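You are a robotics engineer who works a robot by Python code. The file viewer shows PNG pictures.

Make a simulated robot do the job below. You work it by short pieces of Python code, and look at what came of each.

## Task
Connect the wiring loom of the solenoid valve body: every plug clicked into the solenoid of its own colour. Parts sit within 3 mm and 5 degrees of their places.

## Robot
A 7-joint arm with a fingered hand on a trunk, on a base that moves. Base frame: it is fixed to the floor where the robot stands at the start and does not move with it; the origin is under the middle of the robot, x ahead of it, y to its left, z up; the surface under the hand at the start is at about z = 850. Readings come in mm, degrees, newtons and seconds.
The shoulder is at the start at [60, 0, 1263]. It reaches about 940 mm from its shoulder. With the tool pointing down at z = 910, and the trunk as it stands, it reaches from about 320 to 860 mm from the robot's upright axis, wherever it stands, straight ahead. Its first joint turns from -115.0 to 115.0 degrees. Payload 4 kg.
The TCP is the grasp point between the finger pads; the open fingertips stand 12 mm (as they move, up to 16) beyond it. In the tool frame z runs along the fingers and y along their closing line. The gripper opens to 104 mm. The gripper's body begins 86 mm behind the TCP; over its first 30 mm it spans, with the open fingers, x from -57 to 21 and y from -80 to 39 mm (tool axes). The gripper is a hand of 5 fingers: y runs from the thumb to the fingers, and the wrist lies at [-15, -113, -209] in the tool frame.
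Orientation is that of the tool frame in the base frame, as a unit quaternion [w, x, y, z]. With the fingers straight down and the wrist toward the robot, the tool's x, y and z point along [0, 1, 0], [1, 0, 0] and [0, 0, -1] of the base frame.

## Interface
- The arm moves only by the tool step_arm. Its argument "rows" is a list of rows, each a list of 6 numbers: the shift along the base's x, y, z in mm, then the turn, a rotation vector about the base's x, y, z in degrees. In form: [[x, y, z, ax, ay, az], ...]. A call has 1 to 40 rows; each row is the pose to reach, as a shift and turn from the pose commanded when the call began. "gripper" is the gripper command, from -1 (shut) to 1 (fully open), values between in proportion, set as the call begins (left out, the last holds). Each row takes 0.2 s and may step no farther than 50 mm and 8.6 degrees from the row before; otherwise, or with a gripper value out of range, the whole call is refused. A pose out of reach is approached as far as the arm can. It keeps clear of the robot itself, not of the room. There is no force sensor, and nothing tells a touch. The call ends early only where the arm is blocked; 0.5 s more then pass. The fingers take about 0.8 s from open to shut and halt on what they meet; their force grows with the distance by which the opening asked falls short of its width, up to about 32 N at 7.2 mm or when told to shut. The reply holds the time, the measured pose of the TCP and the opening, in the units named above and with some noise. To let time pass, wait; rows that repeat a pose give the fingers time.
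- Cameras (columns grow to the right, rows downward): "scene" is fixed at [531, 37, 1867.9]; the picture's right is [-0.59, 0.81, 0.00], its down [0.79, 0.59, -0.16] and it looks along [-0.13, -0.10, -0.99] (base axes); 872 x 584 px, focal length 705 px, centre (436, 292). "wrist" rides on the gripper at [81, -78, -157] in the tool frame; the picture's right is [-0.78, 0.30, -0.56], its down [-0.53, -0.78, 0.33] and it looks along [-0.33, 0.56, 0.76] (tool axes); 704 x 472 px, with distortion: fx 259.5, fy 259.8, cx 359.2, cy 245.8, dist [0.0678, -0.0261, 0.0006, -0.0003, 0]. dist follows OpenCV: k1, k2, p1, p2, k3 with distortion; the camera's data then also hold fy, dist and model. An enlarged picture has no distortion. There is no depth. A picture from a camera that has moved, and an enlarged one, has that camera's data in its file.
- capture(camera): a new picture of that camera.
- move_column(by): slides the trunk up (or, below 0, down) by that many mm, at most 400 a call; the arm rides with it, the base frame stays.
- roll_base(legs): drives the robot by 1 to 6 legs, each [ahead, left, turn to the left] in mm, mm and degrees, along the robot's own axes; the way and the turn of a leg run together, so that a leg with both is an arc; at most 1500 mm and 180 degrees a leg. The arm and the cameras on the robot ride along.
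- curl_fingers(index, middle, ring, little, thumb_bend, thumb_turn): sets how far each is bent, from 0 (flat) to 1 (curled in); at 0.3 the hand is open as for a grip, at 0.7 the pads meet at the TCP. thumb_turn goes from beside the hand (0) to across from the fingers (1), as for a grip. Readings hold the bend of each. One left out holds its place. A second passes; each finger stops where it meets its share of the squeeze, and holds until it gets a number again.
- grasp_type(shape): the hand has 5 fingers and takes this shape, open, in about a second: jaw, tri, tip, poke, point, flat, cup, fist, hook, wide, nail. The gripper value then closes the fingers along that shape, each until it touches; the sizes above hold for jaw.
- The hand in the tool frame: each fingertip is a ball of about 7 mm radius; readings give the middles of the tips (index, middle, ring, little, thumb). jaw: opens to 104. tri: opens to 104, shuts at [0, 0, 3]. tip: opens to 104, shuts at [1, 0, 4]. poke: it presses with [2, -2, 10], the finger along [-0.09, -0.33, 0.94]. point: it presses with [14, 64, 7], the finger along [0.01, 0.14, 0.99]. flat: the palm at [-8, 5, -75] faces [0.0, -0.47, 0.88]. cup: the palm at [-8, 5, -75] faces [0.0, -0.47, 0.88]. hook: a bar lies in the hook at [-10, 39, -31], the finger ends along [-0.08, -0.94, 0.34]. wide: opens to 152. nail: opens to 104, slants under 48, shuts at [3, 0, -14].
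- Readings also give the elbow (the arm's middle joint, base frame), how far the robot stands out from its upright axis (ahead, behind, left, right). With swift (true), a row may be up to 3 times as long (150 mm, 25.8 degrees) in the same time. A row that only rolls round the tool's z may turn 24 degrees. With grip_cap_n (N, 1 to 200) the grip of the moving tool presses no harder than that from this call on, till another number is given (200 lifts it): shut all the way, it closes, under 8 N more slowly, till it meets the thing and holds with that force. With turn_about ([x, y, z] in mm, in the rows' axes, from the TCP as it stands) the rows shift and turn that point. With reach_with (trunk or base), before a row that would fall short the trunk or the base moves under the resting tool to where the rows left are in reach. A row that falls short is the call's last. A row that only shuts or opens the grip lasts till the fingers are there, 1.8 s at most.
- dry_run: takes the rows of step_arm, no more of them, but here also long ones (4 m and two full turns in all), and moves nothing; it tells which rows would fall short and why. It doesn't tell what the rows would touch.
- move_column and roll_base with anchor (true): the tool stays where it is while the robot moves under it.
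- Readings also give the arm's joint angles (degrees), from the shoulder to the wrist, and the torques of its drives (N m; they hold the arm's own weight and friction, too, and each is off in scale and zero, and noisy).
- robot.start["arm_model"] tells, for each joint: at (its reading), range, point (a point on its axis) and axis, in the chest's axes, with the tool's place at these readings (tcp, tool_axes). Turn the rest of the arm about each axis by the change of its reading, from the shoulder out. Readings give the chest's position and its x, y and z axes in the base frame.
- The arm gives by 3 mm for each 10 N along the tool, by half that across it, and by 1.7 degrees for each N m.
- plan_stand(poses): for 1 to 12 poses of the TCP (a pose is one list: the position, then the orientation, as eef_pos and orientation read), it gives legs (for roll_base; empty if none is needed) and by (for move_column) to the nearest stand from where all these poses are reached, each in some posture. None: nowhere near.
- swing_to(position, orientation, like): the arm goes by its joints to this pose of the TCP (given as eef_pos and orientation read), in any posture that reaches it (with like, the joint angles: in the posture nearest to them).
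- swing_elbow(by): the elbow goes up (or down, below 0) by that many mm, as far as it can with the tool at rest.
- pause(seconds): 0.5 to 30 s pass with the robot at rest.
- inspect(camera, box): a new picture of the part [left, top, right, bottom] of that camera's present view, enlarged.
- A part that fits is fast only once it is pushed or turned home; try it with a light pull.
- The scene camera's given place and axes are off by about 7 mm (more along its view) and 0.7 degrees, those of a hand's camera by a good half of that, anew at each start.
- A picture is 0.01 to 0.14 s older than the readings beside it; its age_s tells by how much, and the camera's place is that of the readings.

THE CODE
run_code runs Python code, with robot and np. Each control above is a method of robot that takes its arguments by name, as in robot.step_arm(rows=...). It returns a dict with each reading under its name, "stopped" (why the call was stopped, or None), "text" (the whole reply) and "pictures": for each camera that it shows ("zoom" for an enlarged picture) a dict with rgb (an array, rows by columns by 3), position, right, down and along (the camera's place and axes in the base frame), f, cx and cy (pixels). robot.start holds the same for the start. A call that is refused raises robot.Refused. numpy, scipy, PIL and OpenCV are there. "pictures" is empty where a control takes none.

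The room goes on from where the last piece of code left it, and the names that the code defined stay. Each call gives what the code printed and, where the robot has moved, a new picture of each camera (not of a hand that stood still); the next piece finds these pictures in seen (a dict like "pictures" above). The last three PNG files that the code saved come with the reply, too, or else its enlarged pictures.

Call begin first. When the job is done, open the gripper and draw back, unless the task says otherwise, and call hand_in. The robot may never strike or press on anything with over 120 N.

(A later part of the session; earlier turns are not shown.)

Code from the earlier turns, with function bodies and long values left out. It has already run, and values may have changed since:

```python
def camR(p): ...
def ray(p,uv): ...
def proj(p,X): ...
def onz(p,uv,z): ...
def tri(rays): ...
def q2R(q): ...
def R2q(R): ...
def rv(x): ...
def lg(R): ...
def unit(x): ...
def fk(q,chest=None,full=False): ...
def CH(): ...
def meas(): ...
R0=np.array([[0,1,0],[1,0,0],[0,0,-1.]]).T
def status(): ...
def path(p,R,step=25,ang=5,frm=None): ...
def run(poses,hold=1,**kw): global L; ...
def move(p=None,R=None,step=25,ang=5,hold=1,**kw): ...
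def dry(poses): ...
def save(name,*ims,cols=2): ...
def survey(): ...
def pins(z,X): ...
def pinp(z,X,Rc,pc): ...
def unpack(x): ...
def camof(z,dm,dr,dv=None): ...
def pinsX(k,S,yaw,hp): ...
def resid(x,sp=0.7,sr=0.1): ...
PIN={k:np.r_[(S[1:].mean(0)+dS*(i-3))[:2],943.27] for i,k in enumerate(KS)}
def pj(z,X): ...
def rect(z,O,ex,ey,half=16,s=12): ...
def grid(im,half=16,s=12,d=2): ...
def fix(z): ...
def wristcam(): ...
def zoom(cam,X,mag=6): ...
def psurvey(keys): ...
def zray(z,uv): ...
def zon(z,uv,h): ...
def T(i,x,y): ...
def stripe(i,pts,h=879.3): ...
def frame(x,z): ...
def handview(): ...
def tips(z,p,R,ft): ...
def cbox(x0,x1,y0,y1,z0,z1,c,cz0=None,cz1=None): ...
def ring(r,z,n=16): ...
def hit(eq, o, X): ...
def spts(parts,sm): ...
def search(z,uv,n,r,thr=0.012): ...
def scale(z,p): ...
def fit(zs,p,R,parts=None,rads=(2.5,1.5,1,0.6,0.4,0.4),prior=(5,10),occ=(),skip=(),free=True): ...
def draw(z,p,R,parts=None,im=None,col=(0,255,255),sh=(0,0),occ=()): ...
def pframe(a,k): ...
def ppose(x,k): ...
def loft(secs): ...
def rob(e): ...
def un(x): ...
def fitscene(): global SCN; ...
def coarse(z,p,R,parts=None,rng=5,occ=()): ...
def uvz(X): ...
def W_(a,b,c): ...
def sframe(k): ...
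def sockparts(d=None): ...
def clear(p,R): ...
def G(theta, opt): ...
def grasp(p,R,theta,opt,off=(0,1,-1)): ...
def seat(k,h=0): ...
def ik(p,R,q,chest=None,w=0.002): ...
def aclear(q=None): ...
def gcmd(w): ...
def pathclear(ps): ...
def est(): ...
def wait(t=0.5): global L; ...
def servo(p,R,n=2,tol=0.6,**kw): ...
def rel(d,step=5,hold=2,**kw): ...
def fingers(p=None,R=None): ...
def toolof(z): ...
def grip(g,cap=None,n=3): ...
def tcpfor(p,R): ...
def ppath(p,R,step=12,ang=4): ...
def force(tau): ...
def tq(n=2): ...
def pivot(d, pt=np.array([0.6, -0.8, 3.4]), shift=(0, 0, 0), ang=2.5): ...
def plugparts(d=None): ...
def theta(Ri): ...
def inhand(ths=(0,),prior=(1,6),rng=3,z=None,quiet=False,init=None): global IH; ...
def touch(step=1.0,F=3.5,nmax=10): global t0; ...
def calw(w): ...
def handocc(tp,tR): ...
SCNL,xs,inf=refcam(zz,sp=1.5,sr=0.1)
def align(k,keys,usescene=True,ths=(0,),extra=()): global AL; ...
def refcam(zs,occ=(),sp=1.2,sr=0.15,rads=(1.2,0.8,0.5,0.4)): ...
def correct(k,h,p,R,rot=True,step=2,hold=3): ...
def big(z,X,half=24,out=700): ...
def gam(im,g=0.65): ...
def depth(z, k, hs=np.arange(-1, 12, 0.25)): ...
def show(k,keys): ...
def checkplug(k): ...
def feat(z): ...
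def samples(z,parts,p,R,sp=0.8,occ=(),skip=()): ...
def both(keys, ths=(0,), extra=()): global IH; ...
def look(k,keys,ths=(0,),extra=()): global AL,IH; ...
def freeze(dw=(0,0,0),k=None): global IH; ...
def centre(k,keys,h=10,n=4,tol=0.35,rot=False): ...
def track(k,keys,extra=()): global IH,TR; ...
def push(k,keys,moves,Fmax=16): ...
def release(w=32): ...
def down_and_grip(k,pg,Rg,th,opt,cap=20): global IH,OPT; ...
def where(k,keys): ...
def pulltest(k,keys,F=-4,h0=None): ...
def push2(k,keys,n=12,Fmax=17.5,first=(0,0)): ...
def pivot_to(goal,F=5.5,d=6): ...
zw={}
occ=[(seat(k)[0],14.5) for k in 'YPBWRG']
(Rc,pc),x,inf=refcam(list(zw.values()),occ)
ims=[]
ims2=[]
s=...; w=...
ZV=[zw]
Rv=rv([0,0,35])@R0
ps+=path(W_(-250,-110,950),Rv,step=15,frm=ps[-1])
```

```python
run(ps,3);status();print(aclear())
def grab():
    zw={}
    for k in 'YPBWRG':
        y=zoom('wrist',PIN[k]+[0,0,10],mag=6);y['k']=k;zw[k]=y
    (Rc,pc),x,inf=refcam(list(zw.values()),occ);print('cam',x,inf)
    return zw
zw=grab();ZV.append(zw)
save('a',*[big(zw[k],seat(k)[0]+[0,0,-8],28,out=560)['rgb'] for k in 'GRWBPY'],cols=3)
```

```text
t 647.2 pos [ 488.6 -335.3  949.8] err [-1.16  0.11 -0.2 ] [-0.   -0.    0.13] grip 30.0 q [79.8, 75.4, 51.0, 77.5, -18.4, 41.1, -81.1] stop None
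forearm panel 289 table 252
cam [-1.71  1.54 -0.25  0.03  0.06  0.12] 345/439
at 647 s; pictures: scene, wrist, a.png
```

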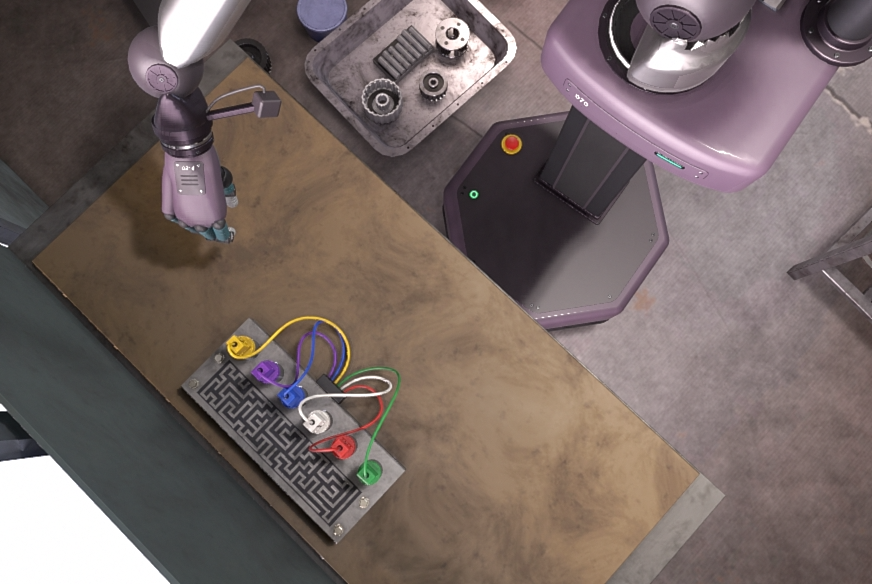

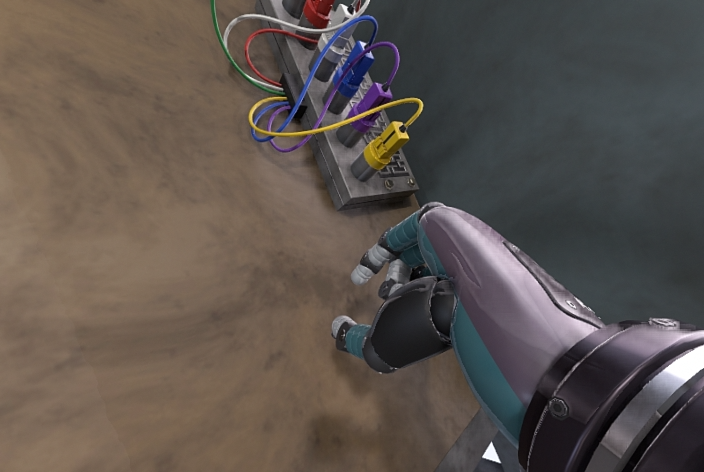

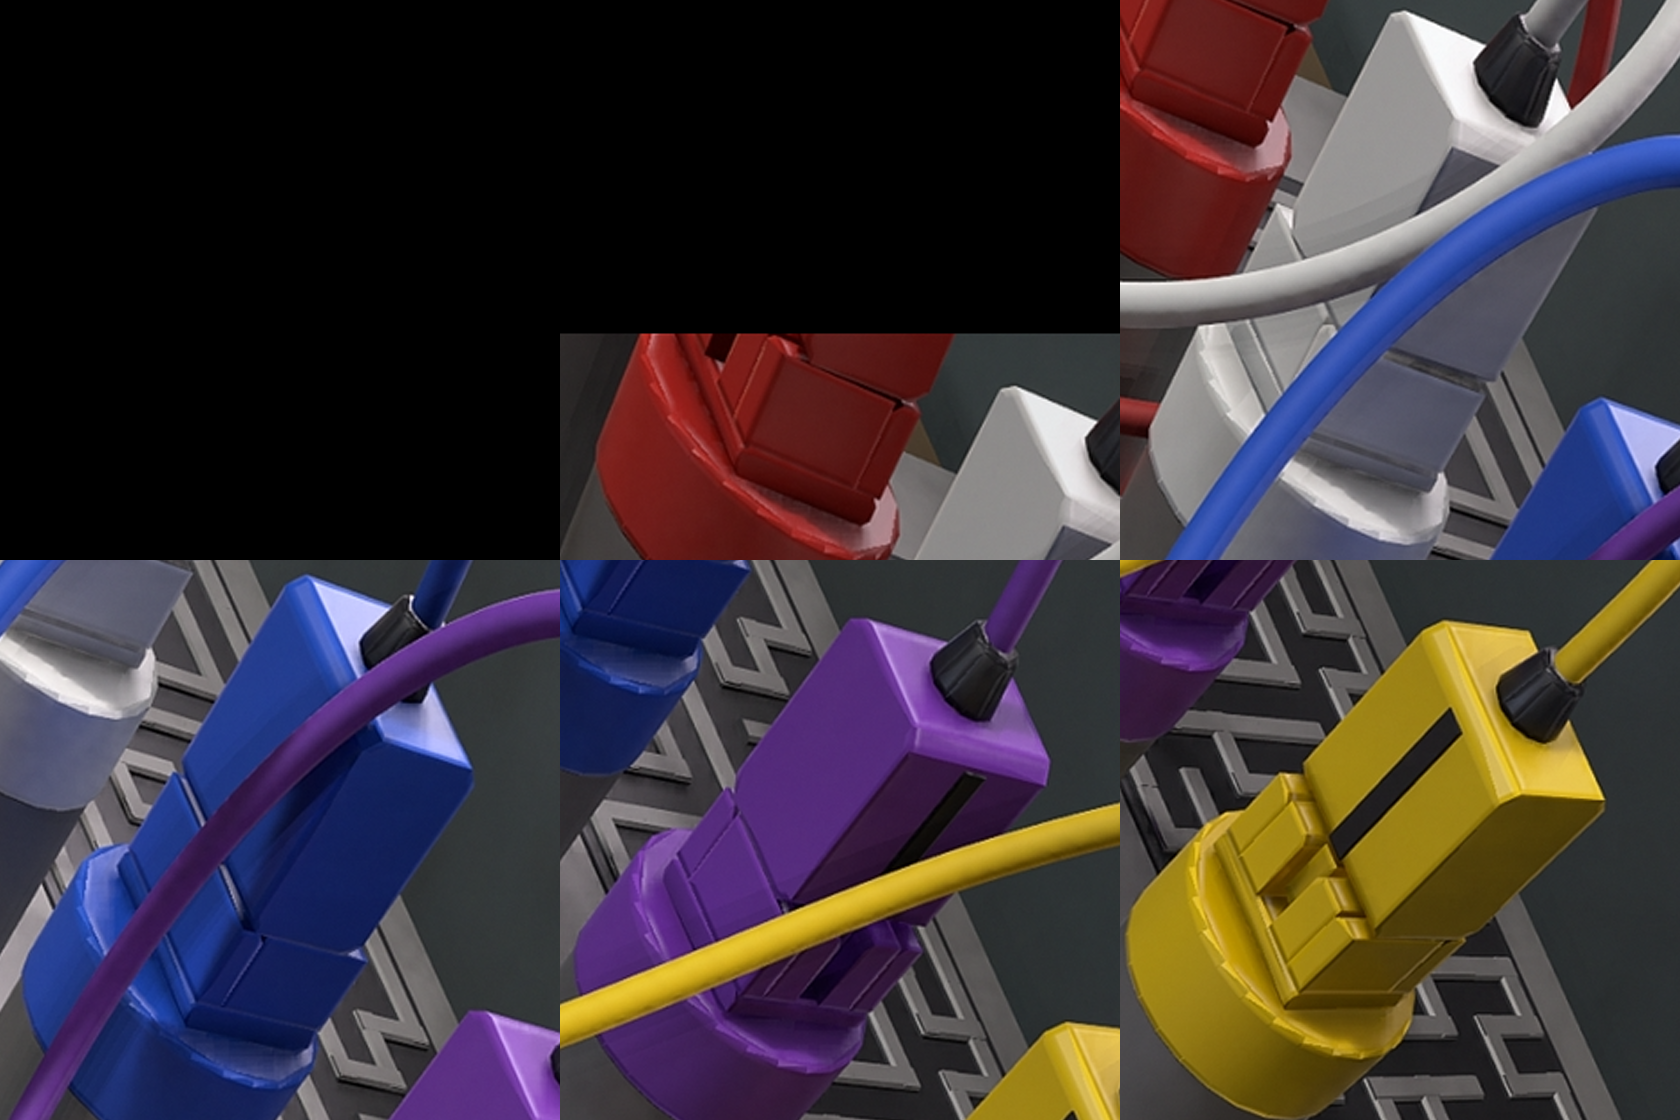

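```python
def joint(k,views):
    p0,Rs=seat(k)
    zs=[V[k] for V in views]
    p,R,inf=fit(zs+[SS[k]],p0,Rs,rads=(1.5,1,0.8,0.6,0.4,0.4),prior=((1,1,3),6))
    r=lg(Rs.T@R)
    print(k,'off',((Rs.T@(p-p0))*[1,1,-1]).round(1),'rot',r.round(1),'total %.1f'%np.linalg.norm(r),inf['inl'],inf['tot'],inf['sd'])
    return p,R
SS={}
for k in 'YPBWRG':
    s=zoom('scene',seat(k)[0]);s['Rc'],s['pc']=SCNL;SS[k]=s
ims=[]
for k in 'YPBW':
    p,R=joint(k,ZV[::-1]);ims.append(draw(big(ZV[1][k],seat(k)[0]+[0,0,-5],24,out=600),p,R))
save('a',*ims,cols=2)
ps=path(W_(-250,-110,1085),Rv,step=20)
ps+=path(W_(-10,-215,1085),R0,step=20,ang=4,frm=ps[-1])
print(pathclear(ps));print(dry(ps)[:100])
```

```text
Y off [0.3 1.  0.7] rot [2.2 0.5 1.5] total 2.7 291 575 [0.1  0.17 0.11 0.1  0.08 0.08]
P off [ 0.  -0.   0.2] rot [-0.3 -0.4  0.9] total 1.1 316 529 [0.19 0.14 0.12 0.07 0.08 0.07]
B off [ 0.1  0.4 -0.1] rot [-0.3  0.  -1.1] total 1.1 245 450 [0.2  0.19 0.13 0.09 0.07 0.09]
W off [ 0.1 -0.8  0.4] rot [-1.2 -0.3 -1.6] total 2.0 253 448 [0.16 0.19 0.1  0.08 0.08 0.11]
{'panel': (199, 15), 'table': (107, 2), 'body': 121, 'sock': (125, 3)}
every row is in reach
fingertips at the last pose, as now bent (base frame): [[437.0, -84.0, 1081.0]
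at 647 s; pictures: scene, wrist, a.png
```

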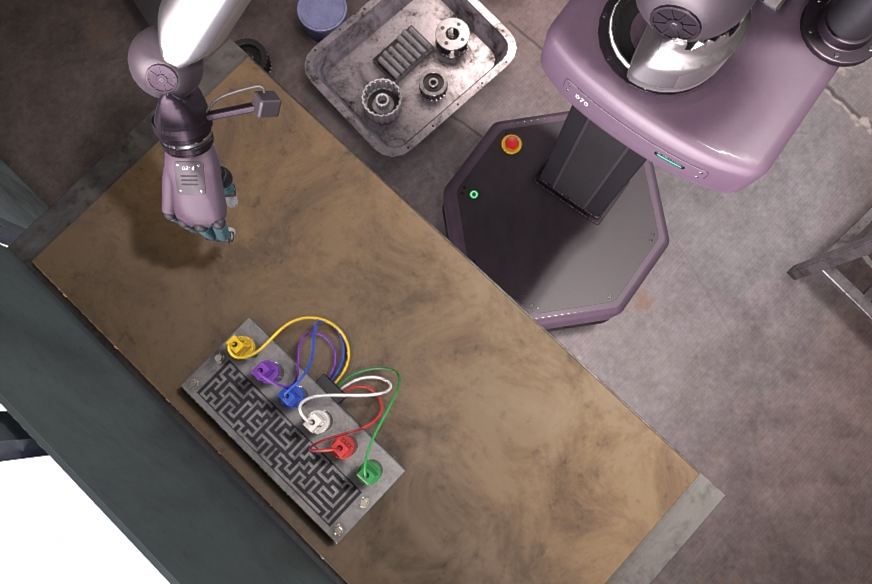

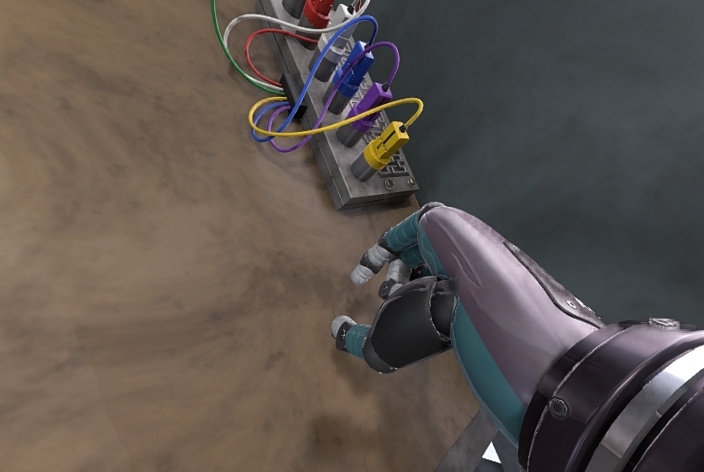

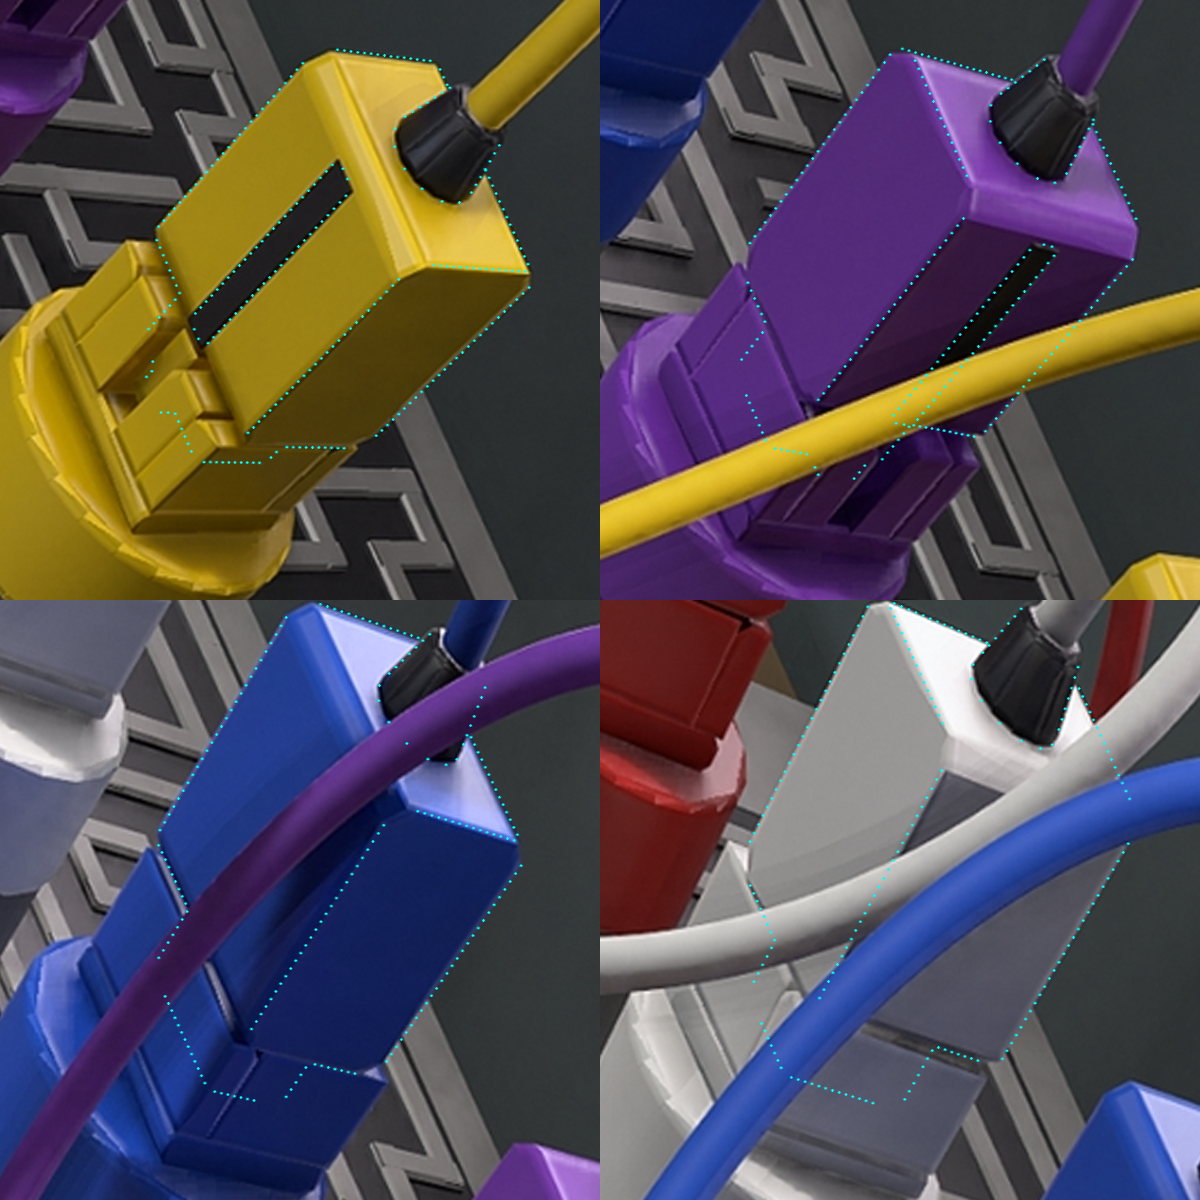

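```python
ps=path(W_(-250,-110,1085),Rv,step=20)
ps+=path(W_(-110,-200,1085),R0,step=20,ang=4,frm=ps[-1])
ps+=path(W_(130,-170,1085),R0,step=25,frm=ps[-1])
print(pathclear(ps));t=dry(ps);print(t[:100])
if t.startswith('every row'):
    run(ps,3);status()
    zw={}
    for k in 'WRG':
        y=zoom('wrist',PIN[k]+[0,0,10],mag=6);y['k']=k;zw[k]=y
    (Rc,pc),x,inf=refcam(list(zw.values()),occ);print('cam',x,inf)
    ims=[]
    for k in 'RG':
        p,R=joint(k,[zw,ZV[0]]);ims.append(draw(big(zw[k],seat(k)[0]+[0,0,-5],26,out=700),p,R))
    save('a',*ims)
    grip(1,200,6);status()
```

```text
{'panel': (199, 15), 'table': (107, 2), 'body': 121, 'sock': (125, 3)}
every row is in reach
fingertips at the last pose, as now bent (base frame): [[500.0, 49.0, 1081.0],
t 653.9 pos [ 481.2   48.7 1084.1] err [ 0.72 -0.48 -0.9 ] [ 0.08  0.08 -0.  ] grip 30.0 q [-6.0, 20.4, 0.0, 127.5, 36.7, -5.8, -31.7] stop None
cam [ 0.5   1.86  0.9  -0.02  0.01 -0.02] 121/144
R off [ 0.6 -0.7 -1.7] rot [2.1 0.1 0.3] total 2.2 279 571 [0.07 0.15 0.17 0.09 0.06 0.09]
G off [-0.5  0.9 -1.2] rot [ 0.3 -0.  -2.5] total 2.5 285 472 [0.04 0.13 0.15 0.12 0.06 0.08]
grip 103.8 [1.1, 59.1, 1.8] [0.3, -59.0, 1.8] [0.3, 0.93, 0.95, 0.96, 0.3, 0.97]
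t 656.2 pos [ 481.1   48.5 1084. ] err [ 0.62 -0.68 -1.  ] [ 0.08  0.08 -0.  ] grip 103.8 q [-5.9, 20.4, 0.0, 127.5, 36.6, -5.8, -31.7] stop None
at 656 s; pictures: scene, wrist, a.png
```

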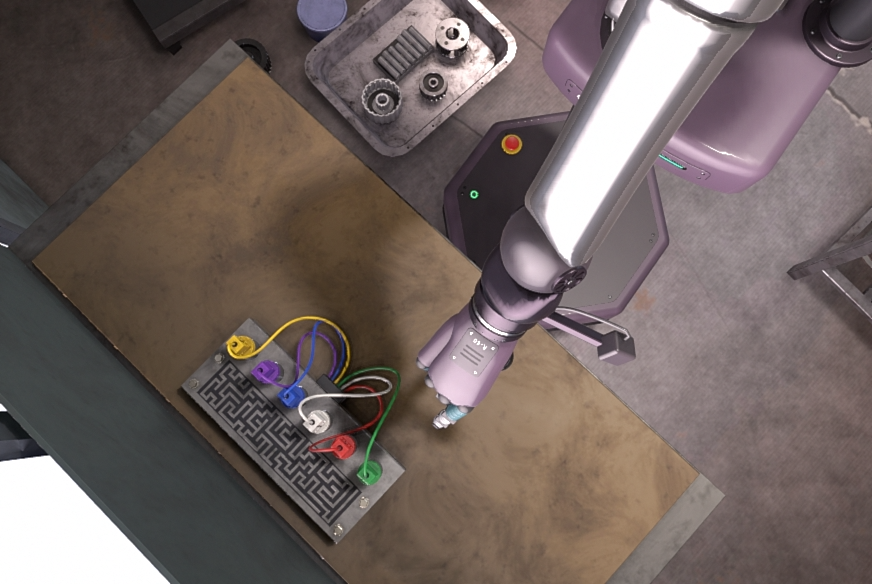

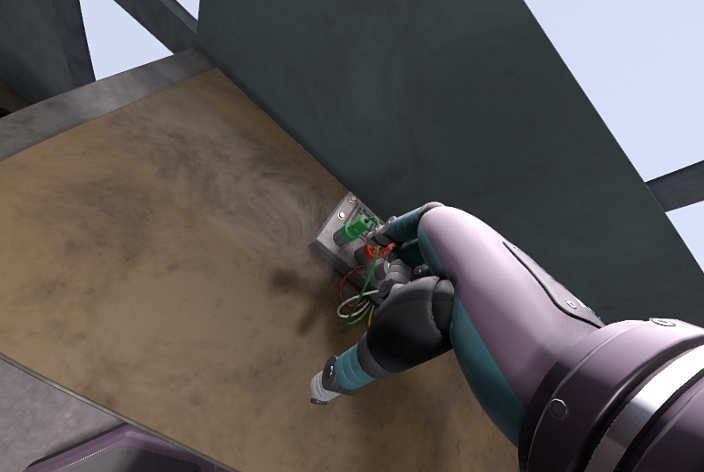

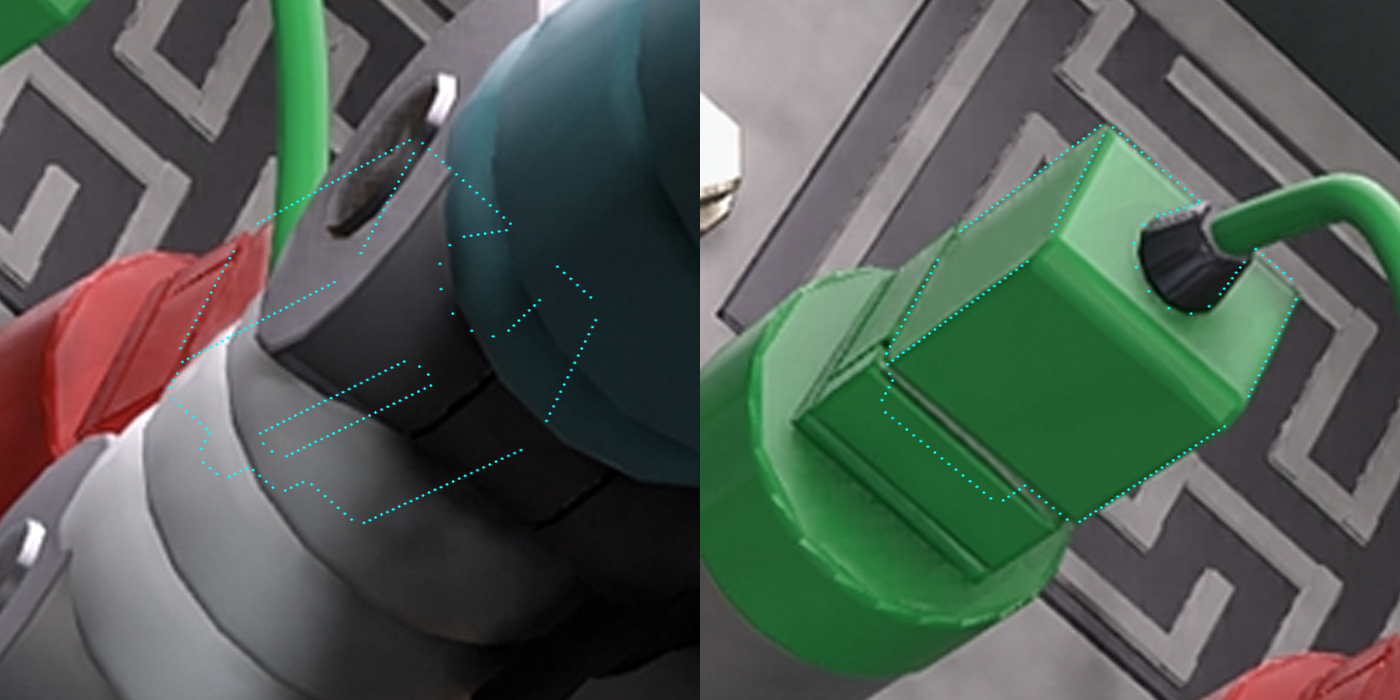

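```python
ps=path(W_(-20,-220,1100),R0,step=20)
t=dry(ps);print(t[:60])
run(ps,3);robot.pause(seconds=3);status()
zw={}
for k in 'WRG':
    y=zoom('wrist',PIN[k]+[0,0,10],mag=6);y['k']=k;zw[k]=y
(Rc,pc),x,inf=refcam(list(zw.values()),occ);print('cam',x,inf)
for k in 'YPBWRG':
    s=zoom('scene',seat(k)[0]);s['Rc'],s['pc']=SCNL;SS[k]=s
p,R=joint('R',[zw,ZV[0]])
im=draw(big(zw['R'],seat('R')[0]+[0,0,-5],26,out=600),p,R)
now=robot.capture(camera='scene')['pictures']['scene']['rgb']
save('a',im);save('b',robot.start['pictures']['scene']['rgb'],now)
```

```text
every row is in reach
fingertips at the last pose, as now be
t 659.2 pos [ 409.8  -92.6 1099.7] err [-1.31  0.3  -0.3 ] [ 0.08  0.08 -0.  ] grip 103.8 q [74.6, 19.3, 54.5, 135.6, -0.1, -1.0, -26.4] stop None
cam [ 0.71  0.51 -0.33 -0.08  0.03  0.16] 157/211
R off [ 0.1 -1.3 -1.6] rot [ 2.3 -0.1  0.1] total 2.3 324 534 [0.02 0.19 0.18 0.09 0.06 0.09]
at 662 s; pictures: scene, wrist, a.png, b.png
```

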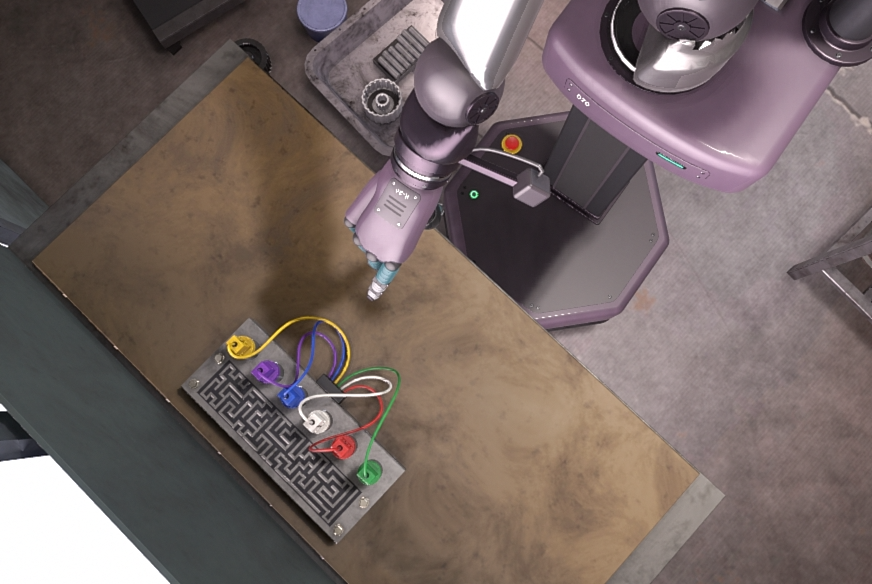

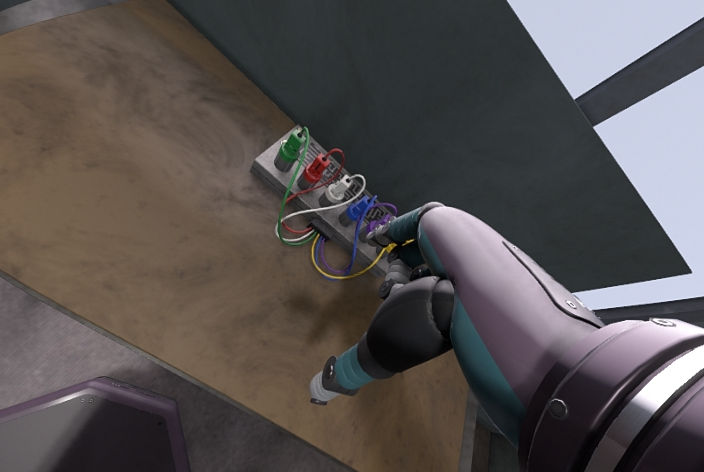

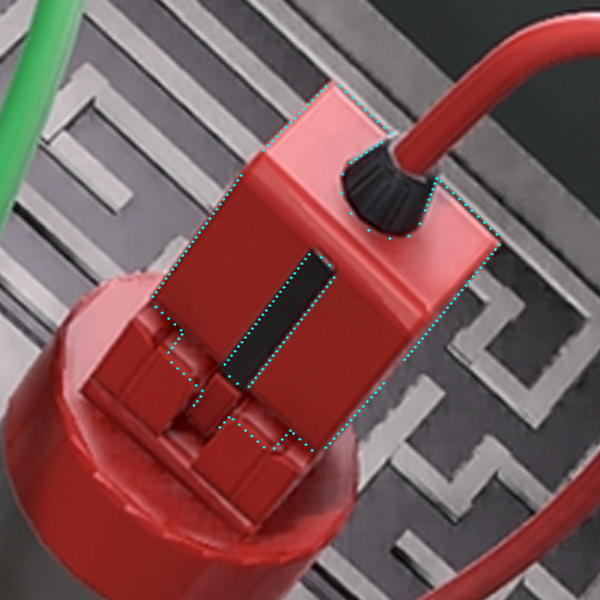

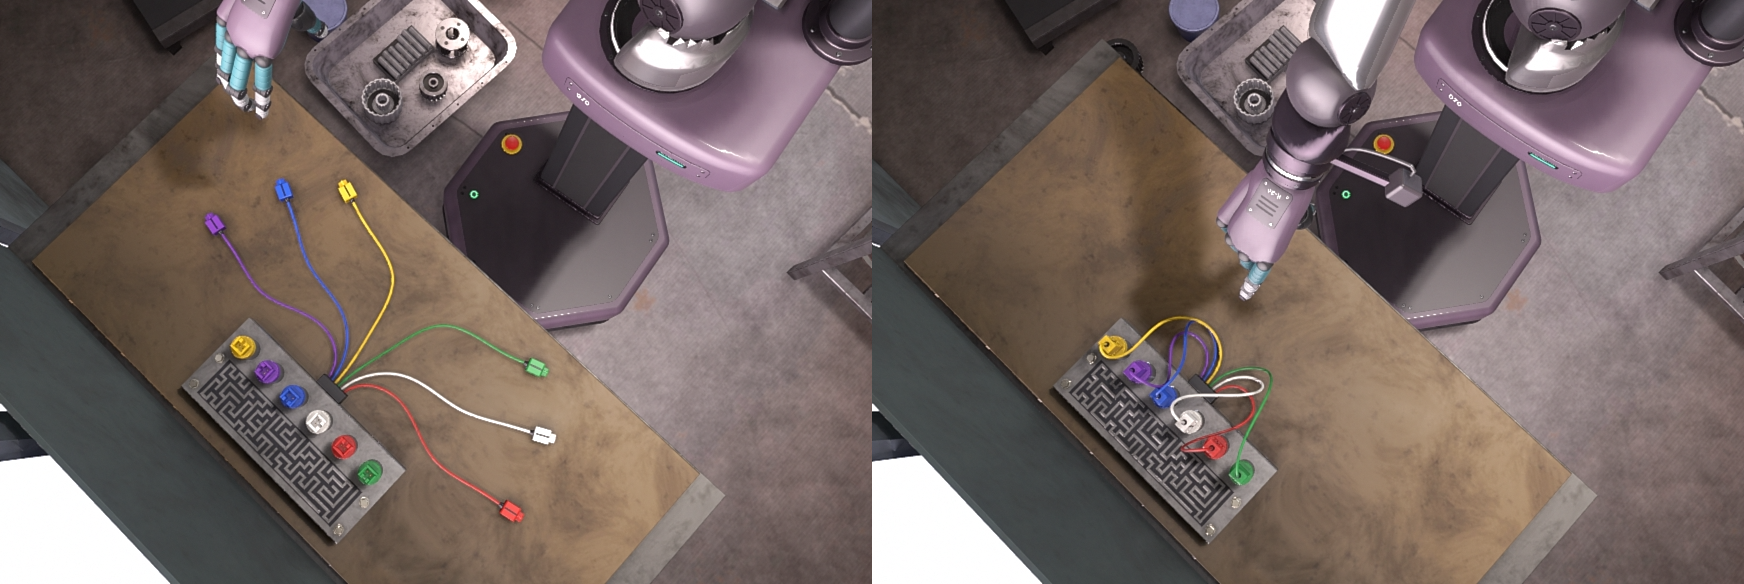

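Request:
hand_in()

```text
Handed in.
```

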